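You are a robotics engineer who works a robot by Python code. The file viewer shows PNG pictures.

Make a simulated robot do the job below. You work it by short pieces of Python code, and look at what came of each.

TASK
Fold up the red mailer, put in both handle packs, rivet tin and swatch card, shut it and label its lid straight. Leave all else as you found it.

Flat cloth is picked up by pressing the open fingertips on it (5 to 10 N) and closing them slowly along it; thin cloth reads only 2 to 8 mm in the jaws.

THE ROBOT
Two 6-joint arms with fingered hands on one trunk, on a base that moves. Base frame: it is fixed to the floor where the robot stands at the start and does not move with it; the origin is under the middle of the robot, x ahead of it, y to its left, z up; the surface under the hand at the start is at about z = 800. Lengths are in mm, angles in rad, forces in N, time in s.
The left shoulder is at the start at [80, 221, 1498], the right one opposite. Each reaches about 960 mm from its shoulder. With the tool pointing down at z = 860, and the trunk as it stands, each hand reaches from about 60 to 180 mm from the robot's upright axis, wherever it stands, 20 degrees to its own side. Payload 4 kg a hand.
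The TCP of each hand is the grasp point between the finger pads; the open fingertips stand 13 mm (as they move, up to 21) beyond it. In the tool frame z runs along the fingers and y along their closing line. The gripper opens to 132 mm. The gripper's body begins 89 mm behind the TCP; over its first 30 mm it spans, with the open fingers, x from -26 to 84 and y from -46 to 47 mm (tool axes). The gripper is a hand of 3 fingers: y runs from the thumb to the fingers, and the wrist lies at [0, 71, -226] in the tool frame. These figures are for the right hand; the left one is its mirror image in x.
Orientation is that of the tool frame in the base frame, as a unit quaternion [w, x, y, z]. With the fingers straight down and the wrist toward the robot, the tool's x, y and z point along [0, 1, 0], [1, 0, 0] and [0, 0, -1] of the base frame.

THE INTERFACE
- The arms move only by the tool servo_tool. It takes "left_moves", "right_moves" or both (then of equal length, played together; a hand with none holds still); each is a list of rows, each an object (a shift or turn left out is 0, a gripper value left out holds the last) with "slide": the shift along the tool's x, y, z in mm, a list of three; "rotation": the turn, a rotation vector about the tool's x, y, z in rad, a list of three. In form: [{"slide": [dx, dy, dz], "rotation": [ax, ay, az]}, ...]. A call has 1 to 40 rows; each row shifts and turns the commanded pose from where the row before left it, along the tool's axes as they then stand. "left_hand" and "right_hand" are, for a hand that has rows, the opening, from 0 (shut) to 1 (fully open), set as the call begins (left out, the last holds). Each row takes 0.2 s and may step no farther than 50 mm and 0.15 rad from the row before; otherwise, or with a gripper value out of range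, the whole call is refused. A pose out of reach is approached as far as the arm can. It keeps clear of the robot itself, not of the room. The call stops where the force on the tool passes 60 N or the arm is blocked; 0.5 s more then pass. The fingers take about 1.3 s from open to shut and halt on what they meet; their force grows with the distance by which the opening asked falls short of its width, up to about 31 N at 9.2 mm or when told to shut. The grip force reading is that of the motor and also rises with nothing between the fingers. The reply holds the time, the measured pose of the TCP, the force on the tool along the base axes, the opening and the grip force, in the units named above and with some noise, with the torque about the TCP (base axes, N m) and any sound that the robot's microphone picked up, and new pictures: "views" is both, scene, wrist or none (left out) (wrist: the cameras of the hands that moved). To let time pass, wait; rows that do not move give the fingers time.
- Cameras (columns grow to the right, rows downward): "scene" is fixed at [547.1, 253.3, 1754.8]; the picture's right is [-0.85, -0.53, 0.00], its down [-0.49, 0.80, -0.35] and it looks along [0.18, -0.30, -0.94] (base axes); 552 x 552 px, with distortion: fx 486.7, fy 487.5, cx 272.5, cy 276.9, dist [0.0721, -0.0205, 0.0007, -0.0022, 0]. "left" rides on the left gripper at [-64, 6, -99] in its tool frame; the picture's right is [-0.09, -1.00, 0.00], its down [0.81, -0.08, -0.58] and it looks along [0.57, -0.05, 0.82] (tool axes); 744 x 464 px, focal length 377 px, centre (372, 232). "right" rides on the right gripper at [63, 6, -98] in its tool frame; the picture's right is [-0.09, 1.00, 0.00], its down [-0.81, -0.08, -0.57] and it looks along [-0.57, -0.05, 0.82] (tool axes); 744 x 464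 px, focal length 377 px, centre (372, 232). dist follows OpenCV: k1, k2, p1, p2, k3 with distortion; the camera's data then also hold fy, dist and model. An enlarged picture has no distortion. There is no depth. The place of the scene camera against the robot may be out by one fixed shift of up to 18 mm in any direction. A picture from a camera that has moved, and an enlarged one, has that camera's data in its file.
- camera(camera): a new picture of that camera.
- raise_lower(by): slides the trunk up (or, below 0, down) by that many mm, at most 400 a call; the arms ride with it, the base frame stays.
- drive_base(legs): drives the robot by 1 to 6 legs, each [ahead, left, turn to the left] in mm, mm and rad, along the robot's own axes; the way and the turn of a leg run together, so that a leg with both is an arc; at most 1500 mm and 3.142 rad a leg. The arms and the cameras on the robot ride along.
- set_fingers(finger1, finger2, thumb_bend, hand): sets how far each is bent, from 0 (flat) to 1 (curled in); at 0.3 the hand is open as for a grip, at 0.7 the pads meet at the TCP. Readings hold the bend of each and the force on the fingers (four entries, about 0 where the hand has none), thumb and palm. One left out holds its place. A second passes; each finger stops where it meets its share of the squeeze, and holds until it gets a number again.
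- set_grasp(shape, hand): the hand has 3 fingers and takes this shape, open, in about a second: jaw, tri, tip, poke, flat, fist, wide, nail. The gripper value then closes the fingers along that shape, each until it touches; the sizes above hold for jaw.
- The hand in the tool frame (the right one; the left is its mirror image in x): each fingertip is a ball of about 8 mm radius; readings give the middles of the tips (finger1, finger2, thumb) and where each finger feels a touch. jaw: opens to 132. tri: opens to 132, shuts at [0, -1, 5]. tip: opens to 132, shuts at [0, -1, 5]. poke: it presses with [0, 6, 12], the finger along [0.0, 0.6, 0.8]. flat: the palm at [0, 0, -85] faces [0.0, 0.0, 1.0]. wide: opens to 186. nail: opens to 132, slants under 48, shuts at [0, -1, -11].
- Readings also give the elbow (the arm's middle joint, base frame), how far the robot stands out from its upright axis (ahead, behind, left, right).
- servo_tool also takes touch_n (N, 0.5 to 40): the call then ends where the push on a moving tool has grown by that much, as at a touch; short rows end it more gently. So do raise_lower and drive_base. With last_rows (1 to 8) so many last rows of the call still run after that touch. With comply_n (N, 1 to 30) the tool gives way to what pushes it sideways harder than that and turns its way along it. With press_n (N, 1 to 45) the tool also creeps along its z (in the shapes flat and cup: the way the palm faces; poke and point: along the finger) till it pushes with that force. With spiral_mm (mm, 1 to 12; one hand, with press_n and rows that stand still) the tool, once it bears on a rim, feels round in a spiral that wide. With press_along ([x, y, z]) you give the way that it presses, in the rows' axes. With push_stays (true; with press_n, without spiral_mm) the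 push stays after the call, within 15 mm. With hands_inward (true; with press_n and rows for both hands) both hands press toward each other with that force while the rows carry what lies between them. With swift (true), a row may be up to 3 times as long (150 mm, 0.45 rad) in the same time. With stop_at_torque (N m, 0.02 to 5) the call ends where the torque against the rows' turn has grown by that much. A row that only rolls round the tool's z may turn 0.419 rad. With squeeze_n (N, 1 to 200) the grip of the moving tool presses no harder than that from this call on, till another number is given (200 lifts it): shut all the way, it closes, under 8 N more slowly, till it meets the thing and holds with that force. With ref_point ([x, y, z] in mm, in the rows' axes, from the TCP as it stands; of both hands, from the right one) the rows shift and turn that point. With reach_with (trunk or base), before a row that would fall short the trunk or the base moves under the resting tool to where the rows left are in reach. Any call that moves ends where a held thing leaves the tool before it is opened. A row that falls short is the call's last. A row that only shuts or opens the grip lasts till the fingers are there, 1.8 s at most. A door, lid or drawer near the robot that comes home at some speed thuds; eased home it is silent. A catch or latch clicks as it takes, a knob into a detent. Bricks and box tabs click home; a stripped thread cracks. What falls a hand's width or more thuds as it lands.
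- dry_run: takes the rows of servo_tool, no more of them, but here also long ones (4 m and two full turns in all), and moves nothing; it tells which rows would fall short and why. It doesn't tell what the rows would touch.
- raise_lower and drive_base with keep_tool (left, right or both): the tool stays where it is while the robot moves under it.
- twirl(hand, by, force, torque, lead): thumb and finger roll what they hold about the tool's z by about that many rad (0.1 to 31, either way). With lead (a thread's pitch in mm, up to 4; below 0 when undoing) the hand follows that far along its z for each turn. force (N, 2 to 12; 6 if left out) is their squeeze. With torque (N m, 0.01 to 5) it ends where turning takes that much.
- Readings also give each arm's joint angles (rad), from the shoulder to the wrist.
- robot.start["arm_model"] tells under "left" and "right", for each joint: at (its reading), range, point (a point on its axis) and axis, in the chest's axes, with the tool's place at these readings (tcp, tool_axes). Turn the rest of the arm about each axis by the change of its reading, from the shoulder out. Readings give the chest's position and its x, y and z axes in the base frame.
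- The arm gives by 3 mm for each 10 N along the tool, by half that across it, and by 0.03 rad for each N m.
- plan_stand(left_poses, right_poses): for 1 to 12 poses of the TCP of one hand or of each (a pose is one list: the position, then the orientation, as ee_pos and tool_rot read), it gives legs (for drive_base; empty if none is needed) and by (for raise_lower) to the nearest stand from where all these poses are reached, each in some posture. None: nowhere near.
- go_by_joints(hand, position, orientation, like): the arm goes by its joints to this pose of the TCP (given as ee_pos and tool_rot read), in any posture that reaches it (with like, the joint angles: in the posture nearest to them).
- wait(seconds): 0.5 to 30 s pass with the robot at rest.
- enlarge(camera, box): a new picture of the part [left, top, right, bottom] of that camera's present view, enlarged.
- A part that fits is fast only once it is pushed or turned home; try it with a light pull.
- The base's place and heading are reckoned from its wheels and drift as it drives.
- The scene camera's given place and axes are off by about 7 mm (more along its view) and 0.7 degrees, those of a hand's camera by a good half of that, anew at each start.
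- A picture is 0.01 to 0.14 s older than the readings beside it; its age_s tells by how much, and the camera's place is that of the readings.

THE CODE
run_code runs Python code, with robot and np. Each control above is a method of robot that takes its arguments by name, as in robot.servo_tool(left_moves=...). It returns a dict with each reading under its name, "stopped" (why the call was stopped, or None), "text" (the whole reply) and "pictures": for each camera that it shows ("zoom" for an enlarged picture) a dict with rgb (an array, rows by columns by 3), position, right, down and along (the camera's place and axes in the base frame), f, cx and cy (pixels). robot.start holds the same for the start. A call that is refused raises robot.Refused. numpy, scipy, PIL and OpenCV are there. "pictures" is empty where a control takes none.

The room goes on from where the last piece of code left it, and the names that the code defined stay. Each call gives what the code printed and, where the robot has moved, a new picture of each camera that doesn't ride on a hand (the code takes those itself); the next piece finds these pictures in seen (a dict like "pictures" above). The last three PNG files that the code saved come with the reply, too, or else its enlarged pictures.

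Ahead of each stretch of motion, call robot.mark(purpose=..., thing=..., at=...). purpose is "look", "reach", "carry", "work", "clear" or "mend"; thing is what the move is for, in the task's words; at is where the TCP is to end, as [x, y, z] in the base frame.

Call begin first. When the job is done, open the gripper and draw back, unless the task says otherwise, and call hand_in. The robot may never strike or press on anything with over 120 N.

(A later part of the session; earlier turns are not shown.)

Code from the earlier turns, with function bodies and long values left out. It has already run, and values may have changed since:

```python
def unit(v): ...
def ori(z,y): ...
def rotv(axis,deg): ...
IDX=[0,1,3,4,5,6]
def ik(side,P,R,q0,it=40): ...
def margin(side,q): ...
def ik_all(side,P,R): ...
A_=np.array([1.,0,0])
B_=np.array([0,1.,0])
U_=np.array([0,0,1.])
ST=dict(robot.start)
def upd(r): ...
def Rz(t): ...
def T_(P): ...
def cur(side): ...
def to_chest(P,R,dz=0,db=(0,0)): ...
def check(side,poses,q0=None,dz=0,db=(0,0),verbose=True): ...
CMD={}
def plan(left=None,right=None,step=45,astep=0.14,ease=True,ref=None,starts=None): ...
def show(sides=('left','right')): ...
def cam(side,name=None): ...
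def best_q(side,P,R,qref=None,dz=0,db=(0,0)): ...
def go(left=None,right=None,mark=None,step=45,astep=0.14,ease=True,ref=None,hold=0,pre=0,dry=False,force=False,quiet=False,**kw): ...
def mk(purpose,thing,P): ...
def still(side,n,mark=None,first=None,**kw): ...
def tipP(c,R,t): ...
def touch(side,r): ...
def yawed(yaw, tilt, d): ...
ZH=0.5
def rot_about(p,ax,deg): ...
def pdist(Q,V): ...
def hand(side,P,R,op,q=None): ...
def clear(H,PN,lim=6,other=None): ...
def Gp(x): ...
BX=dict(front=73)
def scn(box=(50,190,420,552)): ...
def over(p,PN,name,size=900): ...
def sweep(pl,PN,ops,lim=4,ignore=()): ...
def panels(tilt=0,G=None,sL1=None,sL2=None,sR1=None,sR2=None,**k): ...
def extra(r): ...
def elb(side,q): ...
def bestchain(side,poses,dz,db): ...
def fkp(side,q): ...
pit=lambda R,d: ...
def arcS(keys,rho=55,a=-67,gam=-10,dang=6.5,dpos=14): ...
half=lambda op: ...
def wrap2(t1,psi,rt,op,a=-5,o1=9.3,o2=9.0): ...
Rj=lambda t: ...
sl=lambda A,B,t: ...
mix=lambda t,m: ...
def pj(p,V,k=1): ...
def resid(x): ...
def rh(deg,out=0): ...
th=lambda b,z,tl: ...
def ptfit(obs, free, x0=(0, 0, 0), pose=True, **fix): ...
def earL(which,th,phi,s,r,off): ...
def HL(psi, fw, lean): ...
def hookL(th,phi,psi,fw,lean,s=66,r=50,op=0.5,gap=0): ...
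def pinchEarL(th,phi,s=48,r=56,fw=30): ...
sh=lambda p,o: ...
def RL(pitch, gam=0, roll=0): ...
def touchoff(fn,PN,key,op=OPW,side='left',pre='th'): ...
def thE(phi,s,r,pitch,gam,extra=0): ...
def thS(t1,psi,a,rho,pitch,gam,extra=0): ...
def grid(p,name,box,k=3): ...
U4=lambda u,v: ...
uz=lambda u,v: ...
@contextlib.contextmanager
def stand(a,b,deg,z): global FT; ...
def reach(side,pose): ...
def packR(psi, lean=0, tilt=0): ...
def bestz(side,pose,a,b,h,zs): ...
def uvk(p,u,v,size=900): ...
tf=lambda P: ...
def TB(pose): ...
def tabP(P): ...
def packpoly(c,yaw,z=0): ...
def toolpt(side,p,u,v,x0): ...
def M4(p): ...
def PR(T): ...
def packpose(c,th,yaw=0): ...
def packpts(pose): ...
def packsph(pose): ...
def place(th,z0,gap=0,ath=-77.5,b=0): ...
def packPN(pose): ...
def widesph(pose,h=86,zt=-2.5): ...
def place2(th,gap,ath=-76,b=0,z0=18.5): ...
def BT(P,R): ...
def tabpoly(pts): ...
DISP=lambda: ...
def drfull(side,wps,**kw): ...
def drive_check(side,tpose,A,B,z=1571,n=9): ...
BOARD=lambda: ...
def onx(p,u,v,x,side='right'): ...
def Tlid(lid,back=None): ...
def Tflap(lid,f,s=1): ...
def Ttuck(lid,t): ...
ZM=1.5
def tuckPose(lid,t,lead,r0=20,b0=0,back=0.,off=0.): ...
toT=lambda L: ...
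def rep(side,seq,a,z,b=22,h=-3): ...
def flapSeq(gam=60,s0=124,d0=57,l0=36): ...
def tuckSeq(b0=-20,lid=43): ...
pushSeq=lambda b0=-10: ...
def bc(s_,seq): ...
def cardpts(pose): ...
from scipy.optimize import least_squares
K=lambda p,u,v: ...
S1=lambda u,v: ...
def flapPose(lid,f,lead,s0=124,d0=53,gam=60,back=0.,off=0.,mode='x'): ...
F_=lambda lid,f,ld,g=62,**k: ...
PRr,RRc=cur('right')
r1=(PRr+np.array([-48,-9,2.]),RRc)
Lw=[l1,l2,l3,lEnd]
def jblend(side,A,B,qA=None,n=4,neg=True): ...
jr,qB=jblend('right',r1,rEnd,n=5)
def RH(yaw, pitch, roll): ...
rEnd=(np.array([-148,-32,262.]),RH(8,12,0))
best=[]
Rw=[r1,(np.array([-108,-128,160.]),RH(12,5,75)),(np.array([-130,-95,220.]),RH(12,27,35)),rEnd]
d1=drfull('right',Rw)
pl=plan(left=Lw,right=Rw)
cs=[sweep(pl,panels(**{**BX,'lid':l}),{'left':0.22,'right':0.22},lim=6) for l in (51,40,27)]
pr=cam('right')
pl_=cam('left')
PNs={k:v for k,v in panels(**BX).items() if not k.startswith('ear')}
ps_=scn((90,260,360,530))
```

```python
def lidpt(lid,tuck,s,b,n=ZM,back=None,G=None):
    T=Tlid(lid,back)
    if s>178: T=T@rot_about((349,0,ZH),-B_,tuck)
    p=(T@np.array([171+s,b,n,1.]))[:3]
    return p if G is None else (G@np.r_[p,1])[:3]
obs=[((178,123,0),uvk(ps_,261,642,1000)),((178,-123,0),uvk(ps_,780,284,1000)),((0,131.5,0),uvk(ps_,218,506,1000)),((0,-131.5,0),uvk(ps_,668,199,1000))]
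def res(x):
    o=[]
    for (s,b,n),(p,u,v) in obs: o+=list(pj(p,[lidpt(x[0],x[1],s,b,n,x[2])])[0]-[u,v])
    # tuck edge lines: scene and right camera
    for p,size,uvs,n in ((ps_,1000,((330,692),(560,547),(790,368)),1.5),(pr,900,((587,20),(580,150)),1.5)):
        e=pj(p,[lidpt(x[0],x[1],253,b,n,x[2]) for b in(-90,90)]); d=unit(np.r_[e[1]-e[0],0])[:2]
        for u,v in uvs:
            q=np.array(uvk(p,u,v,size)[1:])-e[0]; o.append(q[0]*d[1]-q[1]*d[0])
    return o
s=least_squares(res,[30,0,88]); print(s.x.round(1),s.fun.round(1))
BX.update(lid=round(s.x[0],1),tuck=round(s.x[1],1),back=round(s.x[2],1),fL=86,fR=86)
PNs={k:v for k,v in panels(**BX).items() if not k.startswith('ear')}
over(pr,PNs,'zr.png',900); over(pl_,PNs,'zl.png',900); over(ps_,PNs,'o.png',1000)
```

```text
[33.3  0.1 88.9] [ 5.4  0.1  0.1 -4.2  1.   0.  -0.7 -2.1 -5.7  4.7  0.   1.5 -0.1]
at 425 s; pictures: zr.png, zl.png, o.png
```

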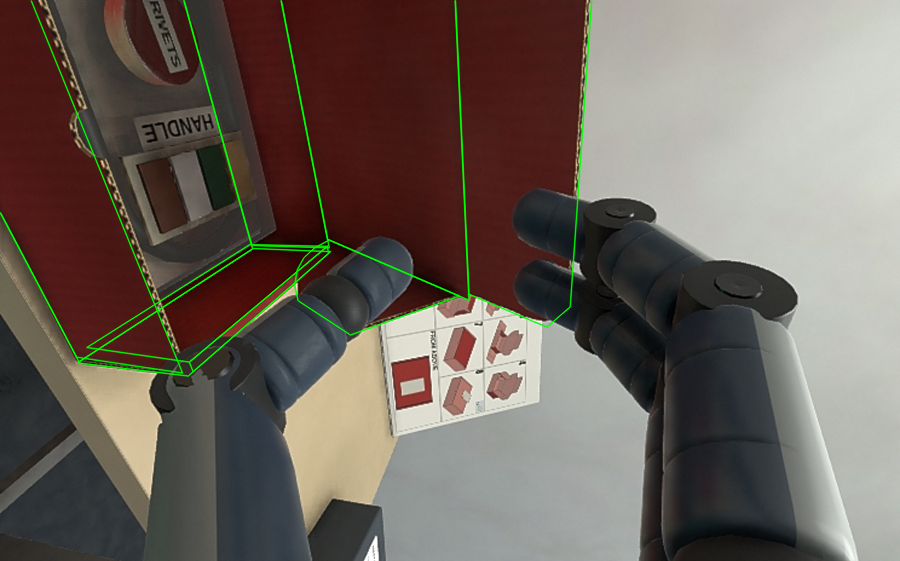

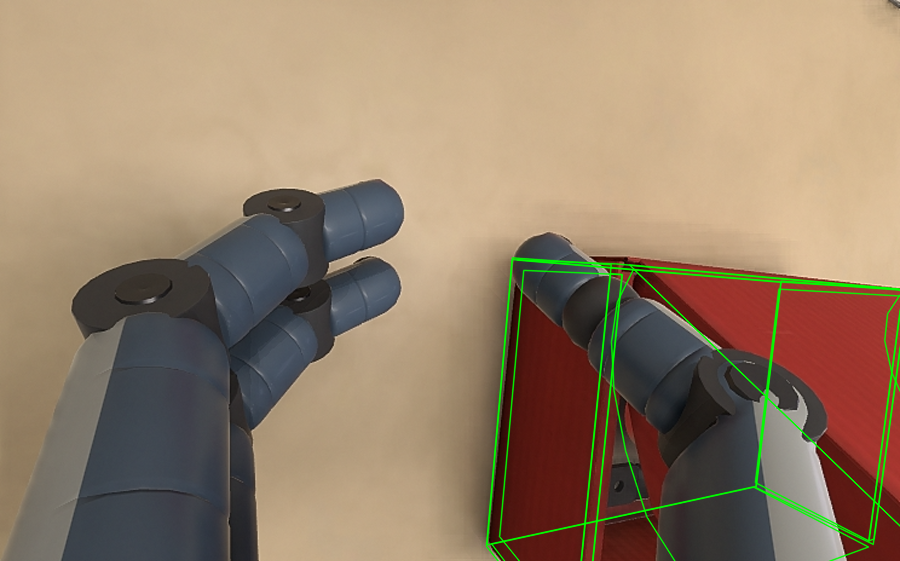

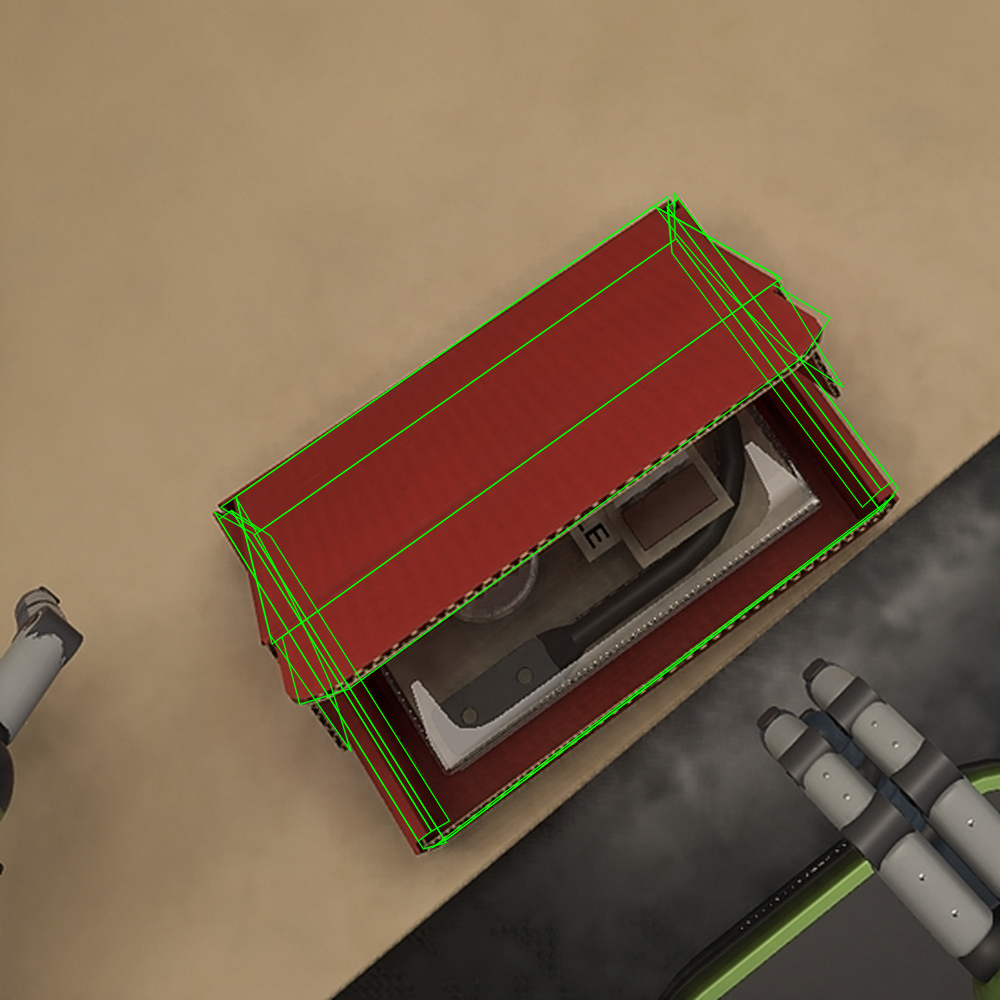

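```python
BX.update(tuck=0)
def forearm(side,pose,q=None):
    q=best_q(side,*pose) if q is None else q
    if q is None: return None
    e=T_(np.array(ST['chest position'])+np.array(ST['chest axes']).T@elb(side,q)); w=pose[0]+pose[1]@[0,71,-226]
    return ['fore']*8,np.array([w+(e-w)*t for t in np.linspace(0.1,0.8,8)]),np.full(8,52.)
def backPose(b,z,fw,ln,psi=90,gap=1.0):
    R=HL(psi,fw,ln); P=np.array([130.,b,z]); PN={k:v for k,v in panels(**BX).items() if k in('back','lid')}
    for _ in range(3):
        n,Q,r_=hand('left',P,R,0); m=[i for i,s in enumerate(n) if s[-1] in 'TD' and s!='body']
        d=min((pdist(Q[m],V)-r_[m]).min() for V in PN.values()); P[0]-=d-0.5-gap
    return P,R
for fw,ln,z in ((10,10,70),(12,15,70),(15,15,70),(8,20,70),(15,25,72),(18,15,72)):
    bp=backPose(-5,z,fw,ln); out=[]
    for dz in (0,-30,-55):
        q=best_q('left',*bp,dz=dz); out.append(None if q is None else (q[3].round(2),round(margin('left',q),2)))
    fa=forearm('left',bp,best_q('left',*bp,dz=-55))
    print(fw,ln,z,bp[0].round(0),out,clear(hand('left',*bp,0),panels(**BX),14),clear(fa,panels(**BX),50))
TUCK=[(0,33.3,36),(6,33.3,42),(14,33.5,47),(28,34,42),(45,35,25),(62,36,8),(80,37,-12),(102,38,-32)]
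TP=lambda t,l,ld,**k: tuckPose(l,t,ld,56,-25,**k)
for t,l,ld in TUCK:
    p=TP(t,l,ld); PN=panels(**{**BX,'lid':l,'tuck':t})
    print(t,p[0].round(0),p[1][:,2].round(2),{k:v for k,v in clear(hand('right',*p,0.03),PN,14).items() if 'tuck' not in k},[ (lambda q: None if q is None else q[IDX].round(1).tolist())(best_q('right',*p,dz=dz)) for dz in (0,-45)])
```

```text
10 10 70 [118.  -5.  70.] [(np.float64(0.46), np.float64(0.42)), (np.float64(0.75), np.float64(0.72)), (np.float64(0.9), np.float64(0.87))] {'f2M-back': -0.2, 'f2D-back': 1.5, 'f2T-back': 6.8, 'f2P-lid': 10.2, 'f2M-lid': -0.2, 'f2D-lid': 2.1, 'cam-lid': 13.1} {'fore-lid': 26.7, 'fore-tuck': -5.2, 'fore-flapL': 31.0}
12 15 70 [118.  -5.  70.] [(np.float64(0.44), np.float64(0.41)), (np.float64(0.75), np.float64(0.71)), (np.float64(0.91), np.float64(0.87))] {'f2M-back': -1.0, 'f2D-back': 1.5, 'f2T-back': 7.4, 'f2P-lid': 6.3, 'f2M-lid': -1.0, 'f2D-lid': 3.2, 'cam-lid': 8.3} {'fore-lid': 13.7, 'fore-tuck': -10.7, 'fore-flapL': 17.0}
15 15 70 [119.  -5.  70.] [(np.float64(0.55), np.float64(0.51)), (np.float64(0.81), np.float64(0.77)), (np.float64(0.95), np.float64(0.92))] {'f2M-back': -2.2, 'f2D-back': 1.5, 'f2T-back': 8.4, 'f2P-lid': 3.7, 'f2M-lid': -2.2, 'f2D-lid': 3.6, 'cam-lid': 2.7, 'wrist-lid': 12.8, 'wrist-tuck': 13.3, 'wrist-flapL': 12.9} {'fore-lid': 4.6, 'fore-tuck': -15.9, 'fore-flapL': 8.8}
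8 20 70 [118.  -5.  70.] [None, (np.float64(0.56), np.float64(0.53)), (np.float64(0.77), np.float64(0.74))] {'f2M-back': -1.1, 'f2D-back': 1.5, 'f2T-back': 6.1, 'f2P-lid': 7.3, 'f2M-lid': -1.1, 'f2D-lid': 3.9} {'fore-lid': 20.8, 'fore-tuck': 1.9, 'fore-flapL': 23.9}
15 25 72 [119.  -5.  72.] [None, (np.float64(0.67), np.float64(0.64)), (np.float64(0.85), np.float64(0.82))] {'f2P-back': 10.5, 'f2M-back': -4.0, 'f2D-back': 1.5, 'f2T-back': 8.3, 'f2P-lid': -0.1, 'f2M-lid': -4.0, 'f2D-lid': 5.0, 'body-lid': 11.7, 'cam-lid': 0.6, 'wrist-lid': 7.4, 'wrist-flapL': 7.4} {'fore-lid': 0.7, 'fore-tuck': -5.5, 'fore-flapL': 2.4}
18 15 72 [119.  -5.  72.] [(np.float64(0.64), np.float64(0.61)), (np.float64(0.87), np.float64(0.83)), (np.float64(1.0), np.float64(0.96))] {'f2M-back': -2.2, 'f2D-back': 1.5, 'f2T-back': 9.3, 'f2P-lid': 2.1, 'f2M-lid': -2.3, 'f2D-lid': 3.0, 'body-lid': 11.6, 'neck-lid': 13.3, 'cam-lid': -1.9, 'wrist-lid': 3.0, 'wrist-tuck': 3.1, 'wrist-flapL': 3.4} {'fore-lid': -2.2, 'fore-tuck': -25.1, 'fore-flapL': 3.2}
0 [-38. -25. 281.] [ 0.93  0.   -0.37] {} [[-0.8, -0.3, 2.0, -0.4, -1.4, 0.8], [-0.8, -0.2, 2.1, -0.3, -1.5, 0.8]]
6 [-44. -25. 277.] [ 0.99  0.   -0.17] {} [[-0.9, -0.3, 1.9, -0.6, -1.2, 1.0], [-0.9, -0.3, 2.1, -0.5, -1.3, 0.9]]
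14 [-50. -25. 270.] [1.   0.   0.06] {} [[-1.0, -0.3, 1.8, -0.9, -1.0, 1.3], [-1.0, -0.4, 1.9, -0.8, -1.1, 1.2]]
28 [-60. -25. 257.] [0.97 0.   0.22] {} [[-1.0, -0.3, 1.6, -1.2, -1.0, 1.6], [-1.0, -0.3, 1.8, -1.1, -1.0, 1.5]]
45 [-68. -25. 238.] [0.97 0.   0.24] {} [[-1.1, -0.3, 1.5, -1.2, -1.0, 1.7], [-1.1, -0.3, 1.7, -1.2, -1.0, 1.6]]
62 [-71. -25. 219.] [0.97 0.   0.26] {} [[-1.1, -0.3, 1.4, -1.3, -1.0, 1.8], [-1.1, -0.3, 1.6, -1.2, -1.0, 1.6]]
80 [-68. -25. 200.] [0.97 0.   0.24] {} [[-1.1, -0.2, 1.3, -1.3, -0.9, 1.8], [-1.1, -0.3, 1.5, -1.2, -1.0, 1.7]]
102 [-56. -25. 180.] [0.96 0.   0.29] {} [[-1.0, -0.2, 1.2, -1.5, -0.9, 2.0], [-1.0, -0.2, 1.4, -1.4, -0.9, 1.8]]
at 425 s; pictures: none, as the robot has not moved
```

```python
def backPose(b,z,fw,ln,psi=90,gap=1.0):
    R=HL(psi,fw,ln); P=np.array([135.,b,z]); PN={k:v for k,v in panels(**BX).items() if k in('back','lid')}
    for _ in range(4):
        n,Q,r_=hand('left',P,R,0); m=[i for i,s in enumerate(n) if s[:2] in('f1','f2','th')]
        d=min((pdist(Q[m],V)-r_[m]).min() for V in PN.values()); P[0]-=d-0.5-gap
    return P,R
for b,fw,ln,z,psi in ((10,0,20,66,90),(10,0,30,66,90),(10,5,30,66,90),(10,0,40,64,90),(10,5,40,64,90),(10,5,50,62,90),(10,0,60,60,90),(10,5,30,66,110),(10,5,40,66,110)):
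    bp=backPose(b,z,fw,ln,psi); out=[]
    for dz in (-40,-70,-100,-130):
        q=best_q('left',*bp,dz=dz); out.append(None if q is None else (float(q[3].round(2)),float(q[5].round(2))))
    q=best_q('left',*bp,dz=-80)
    if q is not None:
        sv=ST['chest position']; ST['chest position']=[sv[0],sv[1],sv[2]-80]; fa=forearm('left',bp,q); ST['chest position']=sv
    print(b,fw,ln,z,psi,bp[0].round(0),out,clear(hand('left',*bp,0),panels(**BX),8),clear(fa,panels(**BX),40) if q is not None else '')
```

```text
10 0 20 66 90 [117.  10.  66.] [None, (0.62, -1.3), (0.83, -1.37), (0.98, -1.42)] {'f2M-back': 1.5, 'f2D-back': 2.7, 'f2T-back': 4.7, 'f2M-lid': 1.5, 'f2D-lid': 6.2} {'fore-lid': 27.8, 'fore-tuck': 9.3, 'fore-flapL': 32.7}
10 0 30 66 90 [118.  10.  66.] [None, (0.19, -1.33), (0.66, -1.41), (0.85, -1.45)] {'f2M-back': 1.5, 'f2D-back': 3.6, 'f2T-back': 5.5, 'f2P-lid': 7.9, 'f2M-lid': 1.5} {'fore-lid': 37.6, 'fore-tuck': 30.0}
10 5 30 66 90 [121.  10.  66.] [None, (0.54, -1.31), (0.79, -1.36), (0.95, -1.4)] {'f2P-back': 7.3, 'f2M-back': 1.5, 'f2D-back': 6.1, 'f2P-lid': 6.1, 'f2M-lid': 1.5} {'fore-lid': 26.9, 'fore-tuck': 21.0, 'fore-flapL': 29.8}
10 0 40 64 90 [118.  10.  64.] [None, None, None, (0.62, -1.5)] {'f2P-back': 2.1, 'f2M-back': 1.5, 'f2D-back': 4.3, 'f2T-back': 6.1, 'f2P-lid': 2.1, 'f2M-lid': 2.4} 
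10 5 40 64 90 [123.  10.  64.] [None, None, (0.47, -1.43), (0.75, -1.45)] {'f2P-back': 1.5, 'f2M-back': 2.3, 'f2D-back': 7.9, 'f2P-lid': 1.5, 'f2M-lid': 3.4} 
10 5 50 62 90 [124.  10.  62.] [None, None, None, (0.28, -1.54)] {'f2P-back': 1.5, 'f2M-back': 4.0, 'f2P-lid': 1.5, 'cam-lid': 4.7} 
10 0 60 60 90 [118.  10.  60.] [None, None, None, None] {'f2P-back': 1.5, 'f2M-back': 2.0, 'f2D-back': 4.6, 'f2T-back': 6.2, 'body-back': 2.8, 'f2P-lid': 1.7, 'body-lid': 2.7, 'cam-lid': -0.7, 'body-earBL': 6.8, 'body-flapL': 3.3, 'cam-flapL': 7.9, 'body-outerL': 7.3, 'body-spineL': 7.7, 'body-innerL': 7.7} 
10 5 30 66 110 [132.  10.  66.] [(0.19, -1.07), (0.68, -1.11), (0.88, -1.14), (1.03, -1.17)] {'f2M-back': 1.5, 'f2P-lid': 6.6, 'f2M-lid': 1.5} {'fore-lid': 18.0, 'fore-tuck': 15.2, 'fore-flapL': 19.1}
10 5 40 66 110 [134.  10.  66.] [None, None, (0.66, -1.22), (0.86, -1.23)] {'f2P-back': 3.2, 'f2M-back': 1.5, 'f2P-lid': 3.2, 'f2M-lid': 1.5} {'fore-lid': 34.0, 'fore-tuck': 34.9, 'fore-flapL': 36.0}
at 425 s; pictures: none, as the robot has not moved
```

```python
bp=backPose(2,66,4,30,gap=1.0)
mk('reach','red mailer',cur('left')[0]-[0,0,75])
r=upd(robot.raise_lower(by=-78,keep_tool='right')); extra(r); CMD.clear(); show(); print(ST['chest position'])
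TP=lambda t,l,ld,**k: tuckPose(l,t,ld,56,-4,**k)
g=TP(0,33.3,36); tdir=Tlid(33.3)[:3,0]
Lw=[(np.array([132,170,64.]),sl(cur('left')[1],bp[1],0.75)),(np.array([130,70,66.]),bp[1]),(bp[0]+[4,14,0],bp[1]),bp]
Rw=[(g[0]+tdir*36+[-45,-6,-8],sl(cur('right')[1],g[1],0.6)),(g[0]+tdir*32+[-3,0,-2],g[1]),g]
print(drfull('left',Lw,step=30),drfull('right',Rw,step=30))
pl=plan(left=Lw,right=Rw,step=30); print(len(pl['left'][1]),sweep(pl,panels(**BX),{'left':0.0,'right':0.22},lim=8))
print([clear(forearm('left',p),panels(**BX),30) for p in pl['left'][1][-4:]])
```

```text
left: P[ 87.1 233.6  53.3] z[ 0.53 -0.31 -0.79] y[-0.    0.93 -0.37] F[ 0.2 -0.1 -0.1] w28.7 gf0.0 ff[0.0, 0.0, 0.1, 0.0, 0.1, 0.0] tips[[99.2, 254.5, 47.2], [79.8, 250.3, 35.4], [88.7, 210.0, 59.6]]
right: P[-148.2  -29.6  261.6] z[ 0.97  0.14 -0.21] y[0.21 0.03 0.98] F[-0.9 -0.4  0.7] w29.9 gf0.1 ff[0.1, 0.0, 0.1, 0.0, 0.0, 0.0] tips[[-140.9, -16.6, 281.9], [-137.0, -39.6, 282.9], [-149.2, -30.1, 237.1]]
[213.3, 370.1, 1498.2]
('OK', 0.1, 0.46, 'elb', 324, 'q2min', np.float64(0.23)) ('OK', 0.1, 0.23, 'elb', 247, 'q2min', np.float64(-0.5))
10 {'l:f2M-back': (1.5, 10), 'l:f2M-lid': (1.5, 10), 'l:f2P-back': (7.6, 10), 'l:f2D-back': (5.5, 10), 'l:f2P-lid': (6.4, 10), 'r:f1D-tuck': (7.7, 10), 'r:f2D-tuck': (7.7, 10)}
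[{}, {}, {'fore-tuck': 26.8}, {'fore-lid': 23.4, 'fore-tuck': 16.4, 'fore-flapL': 27.0}]
at 427 s; pictures: scene
```

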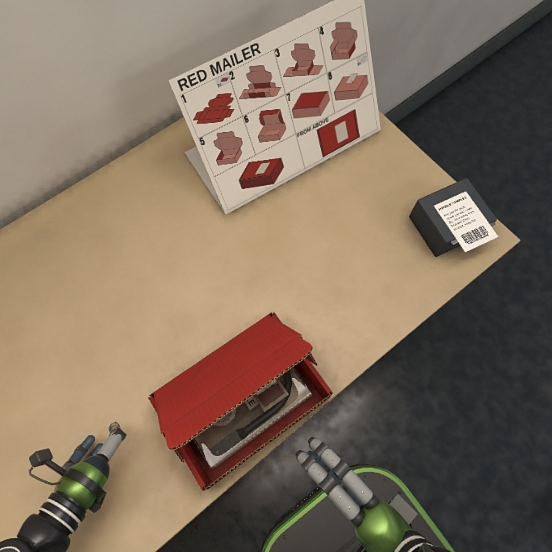

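```python
r=go(left=Lw,right=Rw,step=30,left_hand=0.0,right_hand=0.22,mark=('reach','red mailer','right'))
pr=cam('right'); pl_=cam('left'); PNs={k:v for k,v in panels(**BX).items() if not k.startswith('ear')}
over(pr,PNs,'zr.png',900); over(pl_,PNs,'zl.png',900); ps_=scn((90,260,360,530)); over(ps_,PNs,'o.png',1000)
```

```text
left err [-0.8 -1.3 -0.8] [ 0.1 -0.2 -0.2]
  right err [ 1.9 -1.5 -0.3] [-0.1  0.2  0.1]
left: P[119.6   0.7  65.2] z[ 0.07 -0.5  -0.86] y[ 0.    0.87 -0.5 ] F[-0.3  0.1 -0.4] w0.2 gf13.0 ff[0.0, 0.0, 0.1, 0.0, 0.0, 0.0] tips[[131.9, 1.7, 61.2], [108.2, 1.9, 58.7], [119.2, -2.5, 64.0]]
right: P[-36.5  -5.5 281. ] z[ 0.93  0.   -0.38] y[0.38 0.   0.93] F[ 0.2 -0.7  0.2] w29.9 gf0.0 ff[0.0, 0.0, 0.0, 0.0, 0.1, 0.0] tips[[-24.1, 6.3, 299.5], [-23.4, -17.0, 300.3], [-41.8, -5.8, 257.0]]
at 431 s; pictures: scene, zr.png, zl.png, o.png
```

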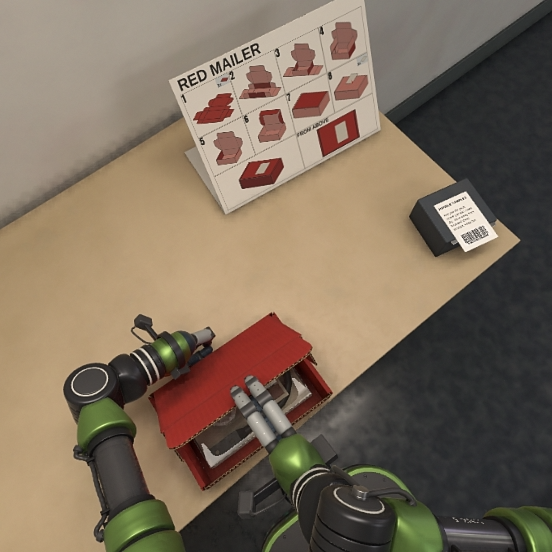

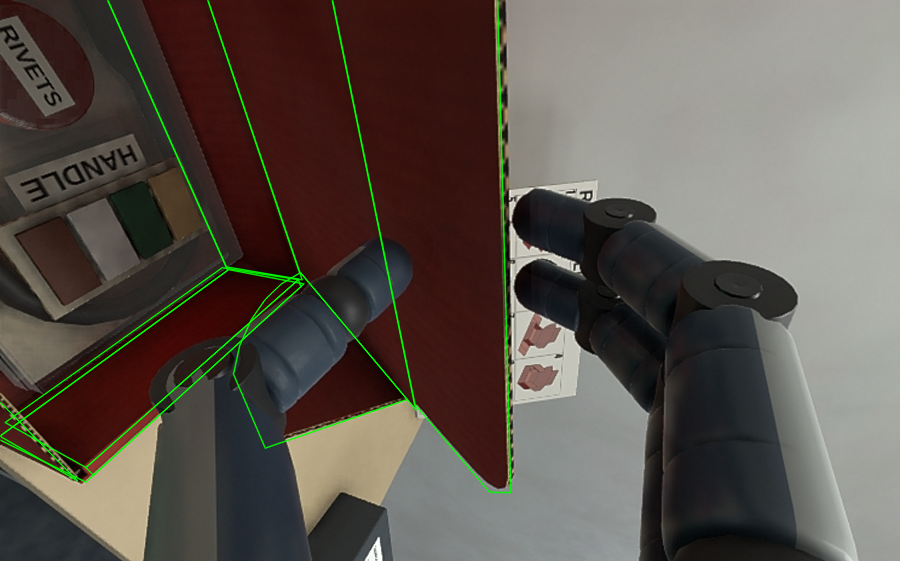

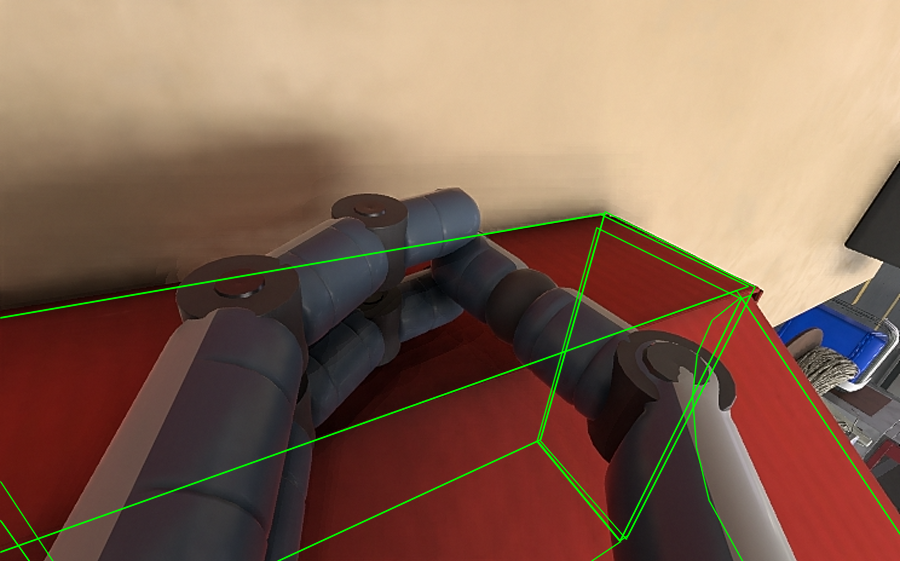

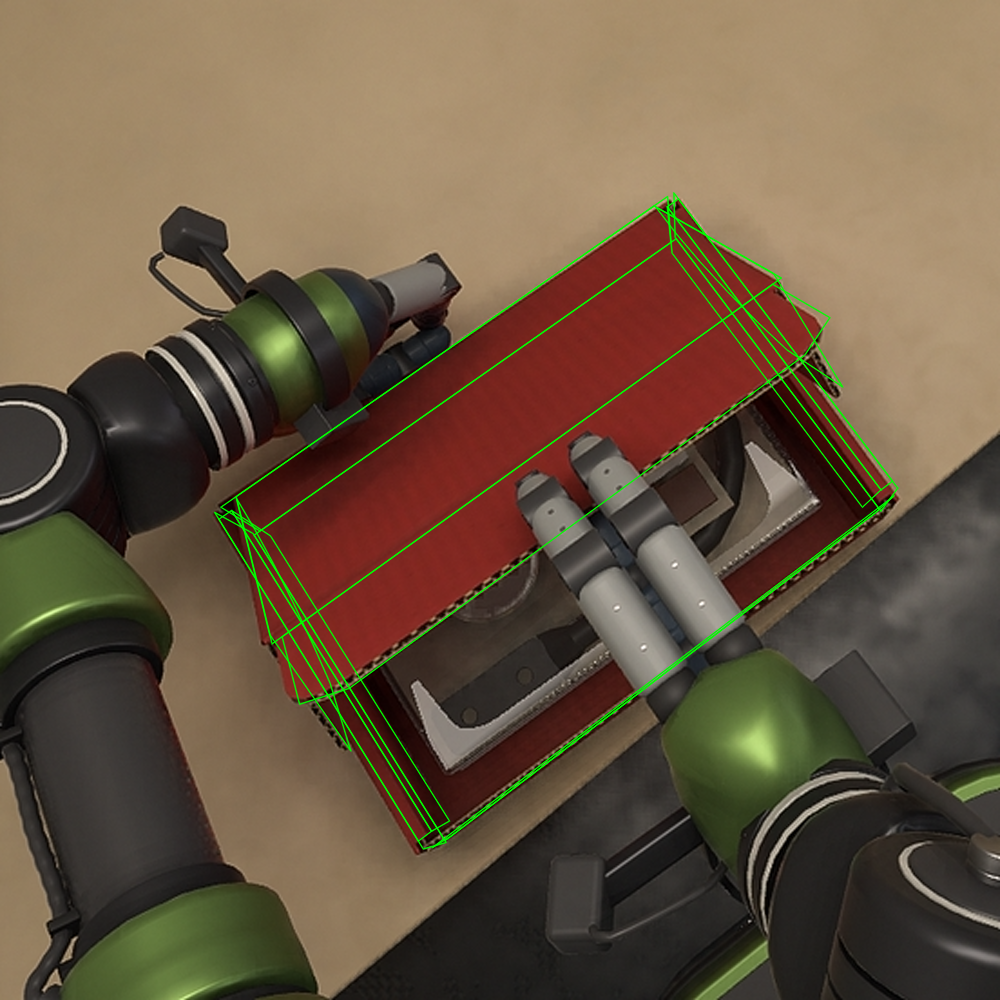

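```python
r=still('right',3,right_hand=0,squeeze_n=28,mark=('reach','red mailer')); print(touch('right',r))
TUCK=[(6,33.3,42),(14,33.5,47),(28,34,42),(45,35,25),(62,36,8),(80,37,-11),(103,38,-31)]
Tw=[TP(t,l,ld) for t,l,ld in TUCK]
print(drfull('right',Tw))
if ST['right_grip_force']>15 and ST['right_grip_width']<8:
    r=go(right=Tw,step=9,astep=0.07,touch_n=22,mark=('work','red mailer')); print(touch('right',r)); show(['left'])
pr=cam('right'); pl_=cam('left'); PNs={k:v for k,v in panels(**{**BX,'lid':38,'tuck':103}).items() if not k.startswith('ear')}
over(pr,PNs,'zr.png',900); ps_=scn((90,260,360,530)); over(ps_,PNs,'o.png',1000)
```

```text
right: P[-36.4  -5.6 280.5] z[ 0.93  0.   -0.38] y[0.38 0.   0.93] F[1.2 0.5 0.3] w3.7 gf27.8 ff[10.7, 12.4, 0.0, 0.0, 23.7, 0.1] tips[[-29.1, 5.7, 287.4], [-28.4, -17.3, 286.0], [-37.8, -5.7, 273.6]]
[([-33.8, 6.3, 284.9], [-4.8, 0.6, -2.5]), ([-32.6, -17.0, 283.9], [-4.2, 0.3, -2.2]), ([-31.5, -6.6, 276.6], [6.3, -0.9, 3.0])]
('OK', 0.1, 0.41, 'elb', 255, 'q2min', np.float64(-0.32))
  right err [-1.  -1.4  2.3] [-0.2 -0.5 -0.1]
right: P[-56.5  -5.4 181.5] z[ 0.94 -0.    0.33] y[-0.33  0.    0.94] F[-4.4 -0.3  6.5] w1.9 gf27.8 ff[12.4, 20.3, 0.0, 0.1, 24.0, 0.0] tips[[-56.8, 7.1, 188.0], [-54.9, -17.3, 188.7], [-49.7, -5.8, 174.9]]
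[([-49.3, 7.3, 186.3], [7.5, 0.3, -1.7]), ([-49.2, -16.2, 187.2], [5.7, 1.2, -1.5]), ([-53.4, -6.1, 178.4], [-3.7, -0.3, 3.5])]
left: P[119.5   0.8  65.7] z[ 0.07 -0.5  -0.86] y[ 0.01  0.87 -0.5 ] F[ 3.5  0.3 -1.3] w0.2 gf12.6 ff[0.0, 3.3, 0.1, 0.0, 0.1, 0.0] tips[[131.8, 1.7, 61.7], [108.1, 2.1, 59.2], [119.1, -2.4, 64.5]]
at 440 s; pictures: scene, zr.png, o.png
```

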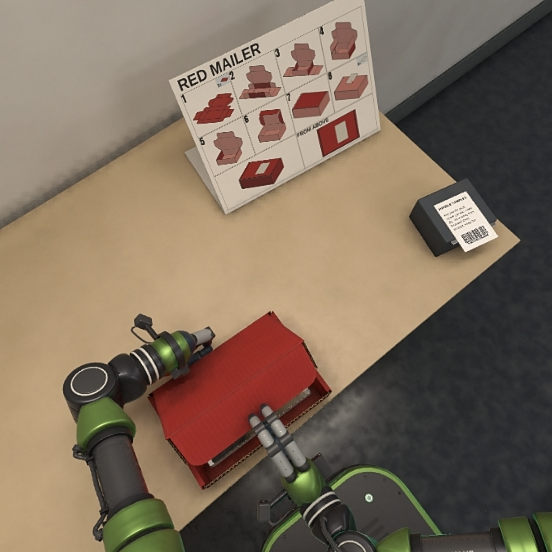

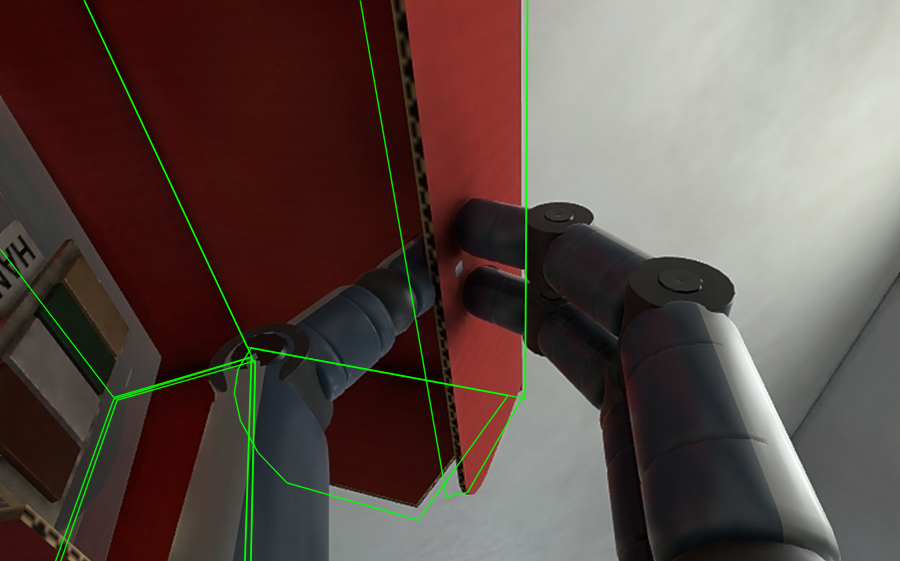

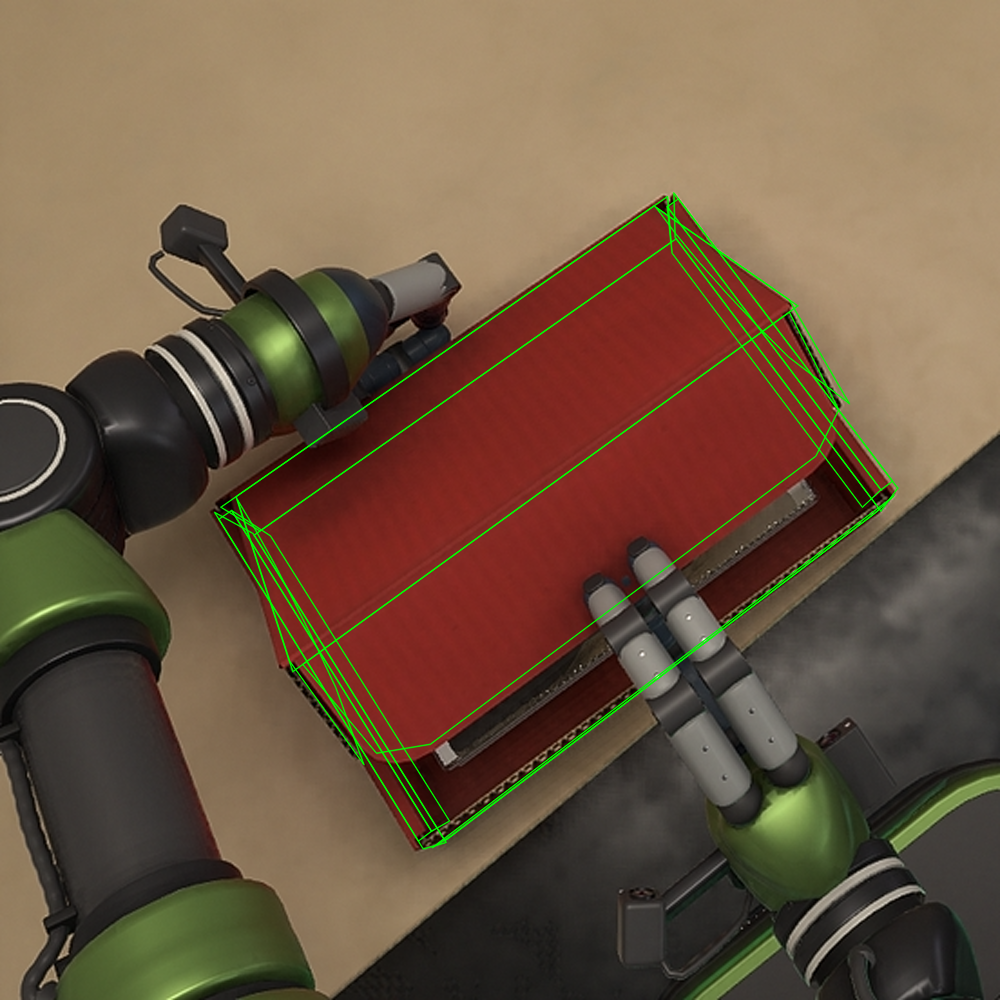

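```python
OPC=0.35; hc=half(OPC); print(hc)
TH=np.array([0,-hc-1,4.]); FI=np.array([0,hc,5.])
Gs_=Gp((2,0,0))
def thumbC(l,t,r_,b=-4): return lidpt(l,t,178+r_,b,ZM-9.3,G=Gs_)
def corner(l,t,r_,tilt=None):
    T=thumbC(l,t,r_)
    if tilt is None:   # tilt at which the fingers lie on the lid
        Ti=np.linalg.inv(Gs_@Tlid(l))
        f=lambda tl: (Ti@np.r_[T+yawed(0,tl,A_)@(FI-TH),1])
        from scipy.optimize import brentq
        tilt=brentq(lambda tl:f(tl)[2]-(ZM-9.3),5,85); u=349-f(tilt)[0]
    else: u=None
    return tipP(T,yawed(0,tilt,A_),TH),round(tilt,1),u
for l,t,r_,tl in ((33,52,50,66),(36,68,49,56),(41,85,48,45),(47,98,47,None),(54,105,47,None),(60,108,46,None),(66,108,44,None),(71,107,41,None)):
    p,tl,u=corner(l,t,r_,tl); PN=panels(**{**BX,'lid':l,'tuck':t},G=Gs_); q=best_q('right',*p)
    print(l,t,p[0].round(0),tl,None if u is None else round(u),None if q is None else q[IDX].round(2),clear(hand('right',*p,OPC),PN,8),lidpt(l,t,253,0,G=Gs_).round(0))
```

```text
30.799999999999997
33 52 [-40.  -4. 277.] 66 None [-0.84 -0.16  2.17 -0.33 -1.69  0.75] {'thM-tuck': -4.2, 'thD-tuck': -6.9, 'thT-tuck': -0.0} [-75.   0. 240.]
36 68 [-43.  -4. 253.] 56 None [-0.78 -0.11  2.13 -0.2  -1.82  0.72] {'thD-tuck': 0.7, 'thT-tuck': -0.6} [-81.   0. 210.]
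41 85 [-45.  -4. 223.] 45 None [-0.71 -0.04  2.05 -0.06 -1.94  0.69] {'thD-tuck': 2.9, 'thT-tuck': -1.2} [-82.   0. 174.]
Traceback (most recent call last):
  File "code246", line 16, in <module>
    p,tl,u=corner(l,t,r_,tl); PN=panels(**{**BX,'lid':l,'tuck':t},G=Gs_); q=best_q('right',*p)
           ~~~~~~^^^^^^^^^^^
  File "code246", line 12, in corner
    tilt=brentq(lambda tl:f(tl)[2]-(ZM-9.3),5,85); u=349-f(tilt)[0]
ValueError: f(a) and f(b) must have different signs
at 440 s; pictures: none, as the robot has not moved
```

```python
OPC=0.33; hc=half(OPC); TH=np.array([0,-hc-1,4.]); FI=np.array([0,hc,5.]); SEP=np.linalg.norm(FI-TH)
def corner(l,t,r_,tilt=None):
    T=thumbC(l,t,r_); Tm=Gs_@Tlid(l); u=None
    if tilt is None:
        x=(np.linalg.inv(Tm)@np.r_[T,1]); dd=x[2]-(ZM-9.3); ds=np.sqrt(SEP**2-dd**2)
        Fc=(Tm@np.array([x[0]-ds,x[1],ZM-9.3,1]))[:3]; v=Fc-T; tilt=np.degrees(np.arctan2(v[2],v[0]))+0.9; u=349-(x[0]-ds)
    return tipP(T,yawed(0,tilt,A_),TH),round(tilt,1),u
for l,t,r_,tl in ((33,52,56,62),(36,68,52,55),(41,85,50,47),(47,98,48,None),(54,105,48,None),(60,108,47,None),(66,108,45,None),(71,107,42,None)):
    p,tl,u=corner(l,t,r_,tl); PN=panels(**{**BX,'lid':l,'tuck':t},G=Gs_); q=best_q('right',*p)
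    print(l,t,p[0].round(0),tl,None if u is None else round(u),None if q is None else q[IDX].round(2),clear(hand('right',*p,OPC),PN,8),lidpt(l,t,253,0,G=Gs_).round(0))
```

```text
33 52 [-45.  -4. 276.] 62 None [-0.83 -0.14  2.18 -0.28 -1.77  0.74] {'thM-tuck': 1.8, 'thD-tuck': -4.7, 'thT-tuck': -0.1} [-75.   0. 240.]
36 68 [-47.  -4. 251.] 55 None [-0.78 -0.11  2.13 -0.19 -1.84  0.72] {'thD-tuck': 0.6, 'thT-tuck': -0.6} [-81.   0. 210.]
41 85 [-49.  -4. 221.] 47 None [-0.73 -0.07  2.06 -0.08 -1.9   0.7 ] {'thD-tuck': 2.6, 'thT-tuck': -1.3} [-82.   0. 174.]
47 98 [-45.  -4. 190.] 28.9 17 None {'f1D-lid': 3.3, 'f1T-lid': -0.7, 'f2D-lid': 3.3, 'f2T-lid': -0.7, 'thD-tuck': 3.7, 'thT-tuck': -1.8} [-78.   0. 144.]
54 105 [-52.  -4. 168.] 35.4 23 [-0.65 -0.01  1.89  0.06 -1.95  0.68] {'f1D-lid': 3.3, 'f1T-lid': -0.7, 'f2D-lid': 3.3, 'f2T-lid': -0.7, 'thD-tuck': 3.6, 'thT-tuck': -1.9} [-76.   0. 119.]
60 108 [-56.  -4. 151.] 37.9 29 [-0.68 -0.05  1.87  0.03 -1.86  0.69] {'f1D-lid': 3.6, 'f1T-lid': -0.7, 'f2D-lid': 3.6, 'f2T-lid': -0.7, 'thD-tuck': 3.5, 'thT-tuck': -2.0} [-75.   0. 100.]
66 108 [-60.  -4. 136.] 39.4 33 [-0.7  -0.08  1.85  0.01 -1.78  0.7 ] {'f1D-lid': 3.9, 'f1T-lid': -0.7, 'f2D-lid': 3.9, 'f2T-lid': -0.7, 'thD-tuck': 3.4, 'thT-tuck': -2.0} [-76.   0.  82.]
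71 107 [-63.  -4. 123.] 39.0 36 [-0.7  -0.08  1.82  0.01 -1.76  0.71] {'f1D-lid': 4.2, 'f1T-lid': -0.7, 'f2D-lid': 4.2, 'f2T-lid': -0.7, 'thD-tuck': 3.3, 'thT-tuck': -2.0} [-77.   0.  68.]
at 440 s; pictures: none, as the robot has not moved
```

```python
CMD.pop('right',None)
Rw=[(np.array([-72,-5,196.]),yawed(0,106,A_)),(np.array([-103,-5,213.]),yawed(0,97,A_)),(np.array([-110,-5,262.]),yawed(0,80,A_)),(np.array([-78,-4,296.]),yawed(0,66,A_))]
print(drfull('right',Rw,step=22,astep=0.11))
pl=plan(right=Rw,step=22,astep=0.11)
for l,t in ((33,52),(30,48),(35,60)):
    print([ (i,c) for i,p in enumerate(pl['right'][1]) for c in [clear(hand('right',*p,OPC),panels(**{**BX,'lid':l,'tuck':t},G=Gs_),5)] if c and i>2])
r=go(right=Rw,step=22,astep=0.11,right_hand=OPC,mark=('reach','red mailer')); show(['left'])
pr=cam('right'); PNs={k:v for k,v in panels(**{**BX,'lid':33,'tuck':52},G=Gs_).items() if not k.startswith('ear')}
over(pr,PNs,'zr.png',900); ps_=scn((90,260,360,530)); over(ps_,PNs,'o.png',1000)
```

```text
('OK', 0.1, 0.23, 'elb', 257, 'q2min', np.float64(-0.37))
[]
[]
[]
  right err [ 3.7 -0.8 -3.2] [ 0.4  0.6 -0. ]
right: P[-74.3  -4.8 292.8] z[ 0.91  0.   -0.42] y[ 0.42 -0.01  0.91] F[0.2 0.4 0.5] w42.5 gf0.0 ff[0.0, 0.1, 0.0, 0.0, 0.0, 0.1] tips[[-57.0, 6.8, 317.2], [-57.1, -17.1, 317.8], [-83.2, -4.7, 263.6]]
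left: P[119.7   1.   65.2] z[ 0.07 -0.5  -0.86] y[ 0.    0.87 -0.5 ] F[1.8 0.4 0.3] w0.2 gf12.9 ff[0.1, 0.9, 0.1, 0.1, 0.0, 0.0] tips[[131.9, 2.0, 61.2], [108.2, 2.1, 58.7], [119.2, -2.3, 64.0]]
at 445 s; pictures: scene, zr.png, o.png
```

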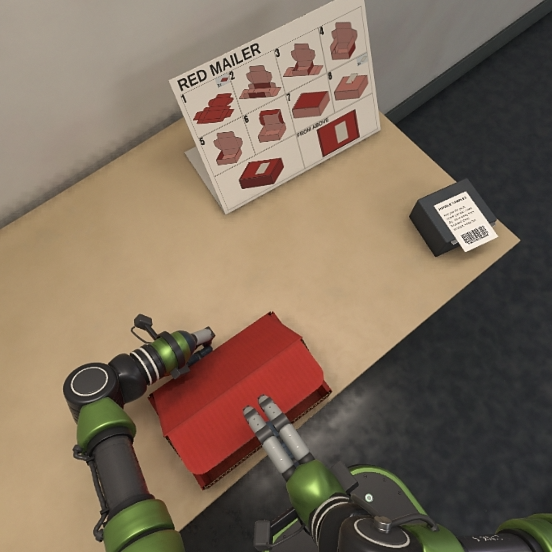

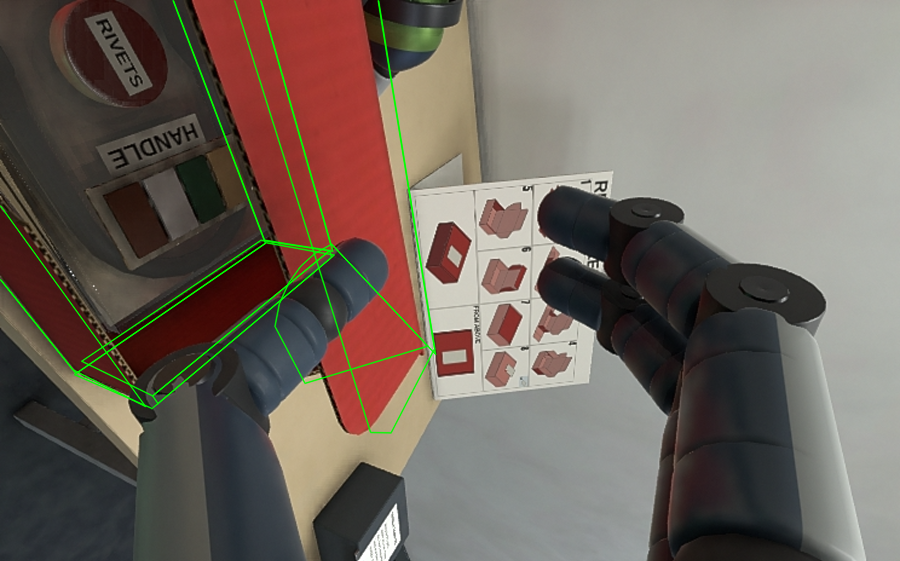

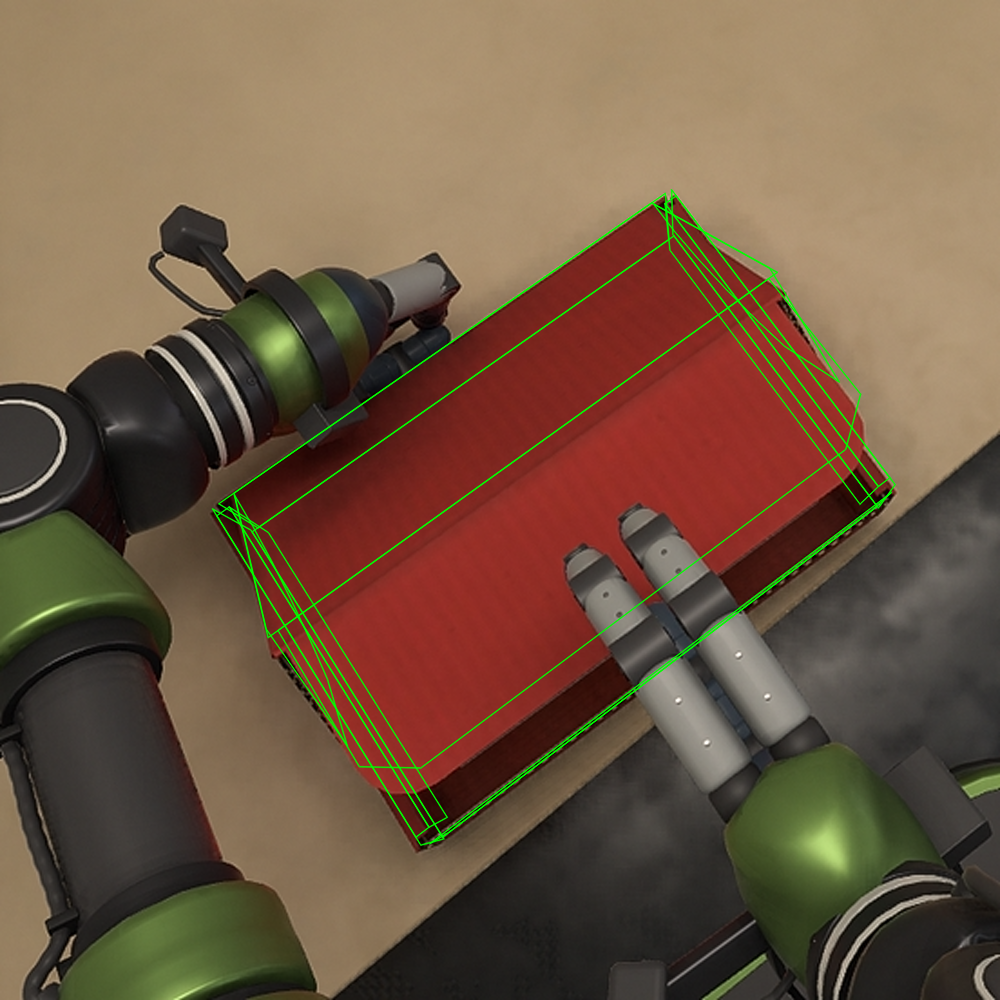

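```python
CMD.pop('right',None)
Cw=[corner(*a)[0] for a in ((37,50,55,60),(39,68,52,54),(42,85,50,47),(47,98,48,42),(54,105,48,39),(60,108,47,None))]
print(drfull('right',Cw,step=14,astep=0.08))
r=go(right=Cw,step=14,astep=0.08,mark=('work','red mailer')); print(touch('right',r)); show(['left'])
pr=cam('right'); PNs={k:v for k,v in panels(**{**BX,'lid':60,'tuck':108,'fL':88,'fR':88},G=Gs_).items() if not k.startswith('ear')}
over(pr,PNs,'zr.png',1100); ps_=scn((120,290,350,520)); over(ps_,PNs,'o.png',1000)
```

```text
('OK', 0.1, 0.1, 'elb', 226, 'q2min', np.float64(-0.19))
  right err [-1.5 -0.1  1.2] [-0.1  0.1 -0.1]
right: P[-57.6  -4.1 152.6] z[ 0.61 -0.   -0.79] y[ 0.79 -0.    0.61] F[-3.9  1.1  4. ] w45.1 gf0.0 ff[0.9, 0.9, 0.1, 0.1, 4.0, 0.0] tips[[-30.8, 7.8, 167.3], [-30.7, -16.2, 166.9], [-81.3, -4.2, 129.7]]
[([-33.6, 7.8, 160.7], [-2.8, -0.0, -6.6]), ([-33.5, -15.4, 160.8], [-2.8, 0.8, -6.1]), ([-74.4, -4.0, 124.1], [6.9, 0.2, -5.6])]
left: P[119.3   1.1  65.3] z[ 0.07 -0.5  -0.86] y[ 0.    0.87 -0.5 ] F[ 1.3 -0.6 -0.3] w0.2 gf12.6 ff[0.0, 1.3, 0.1, 0.0, 0.0, 0.1] tips[[131.5, 2.1, 61.3], [107.8, 2.3, 58.8], [118.8, -2.1, 64.1]]
at 450 s; pictures: scene, zr.png, o.png
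```

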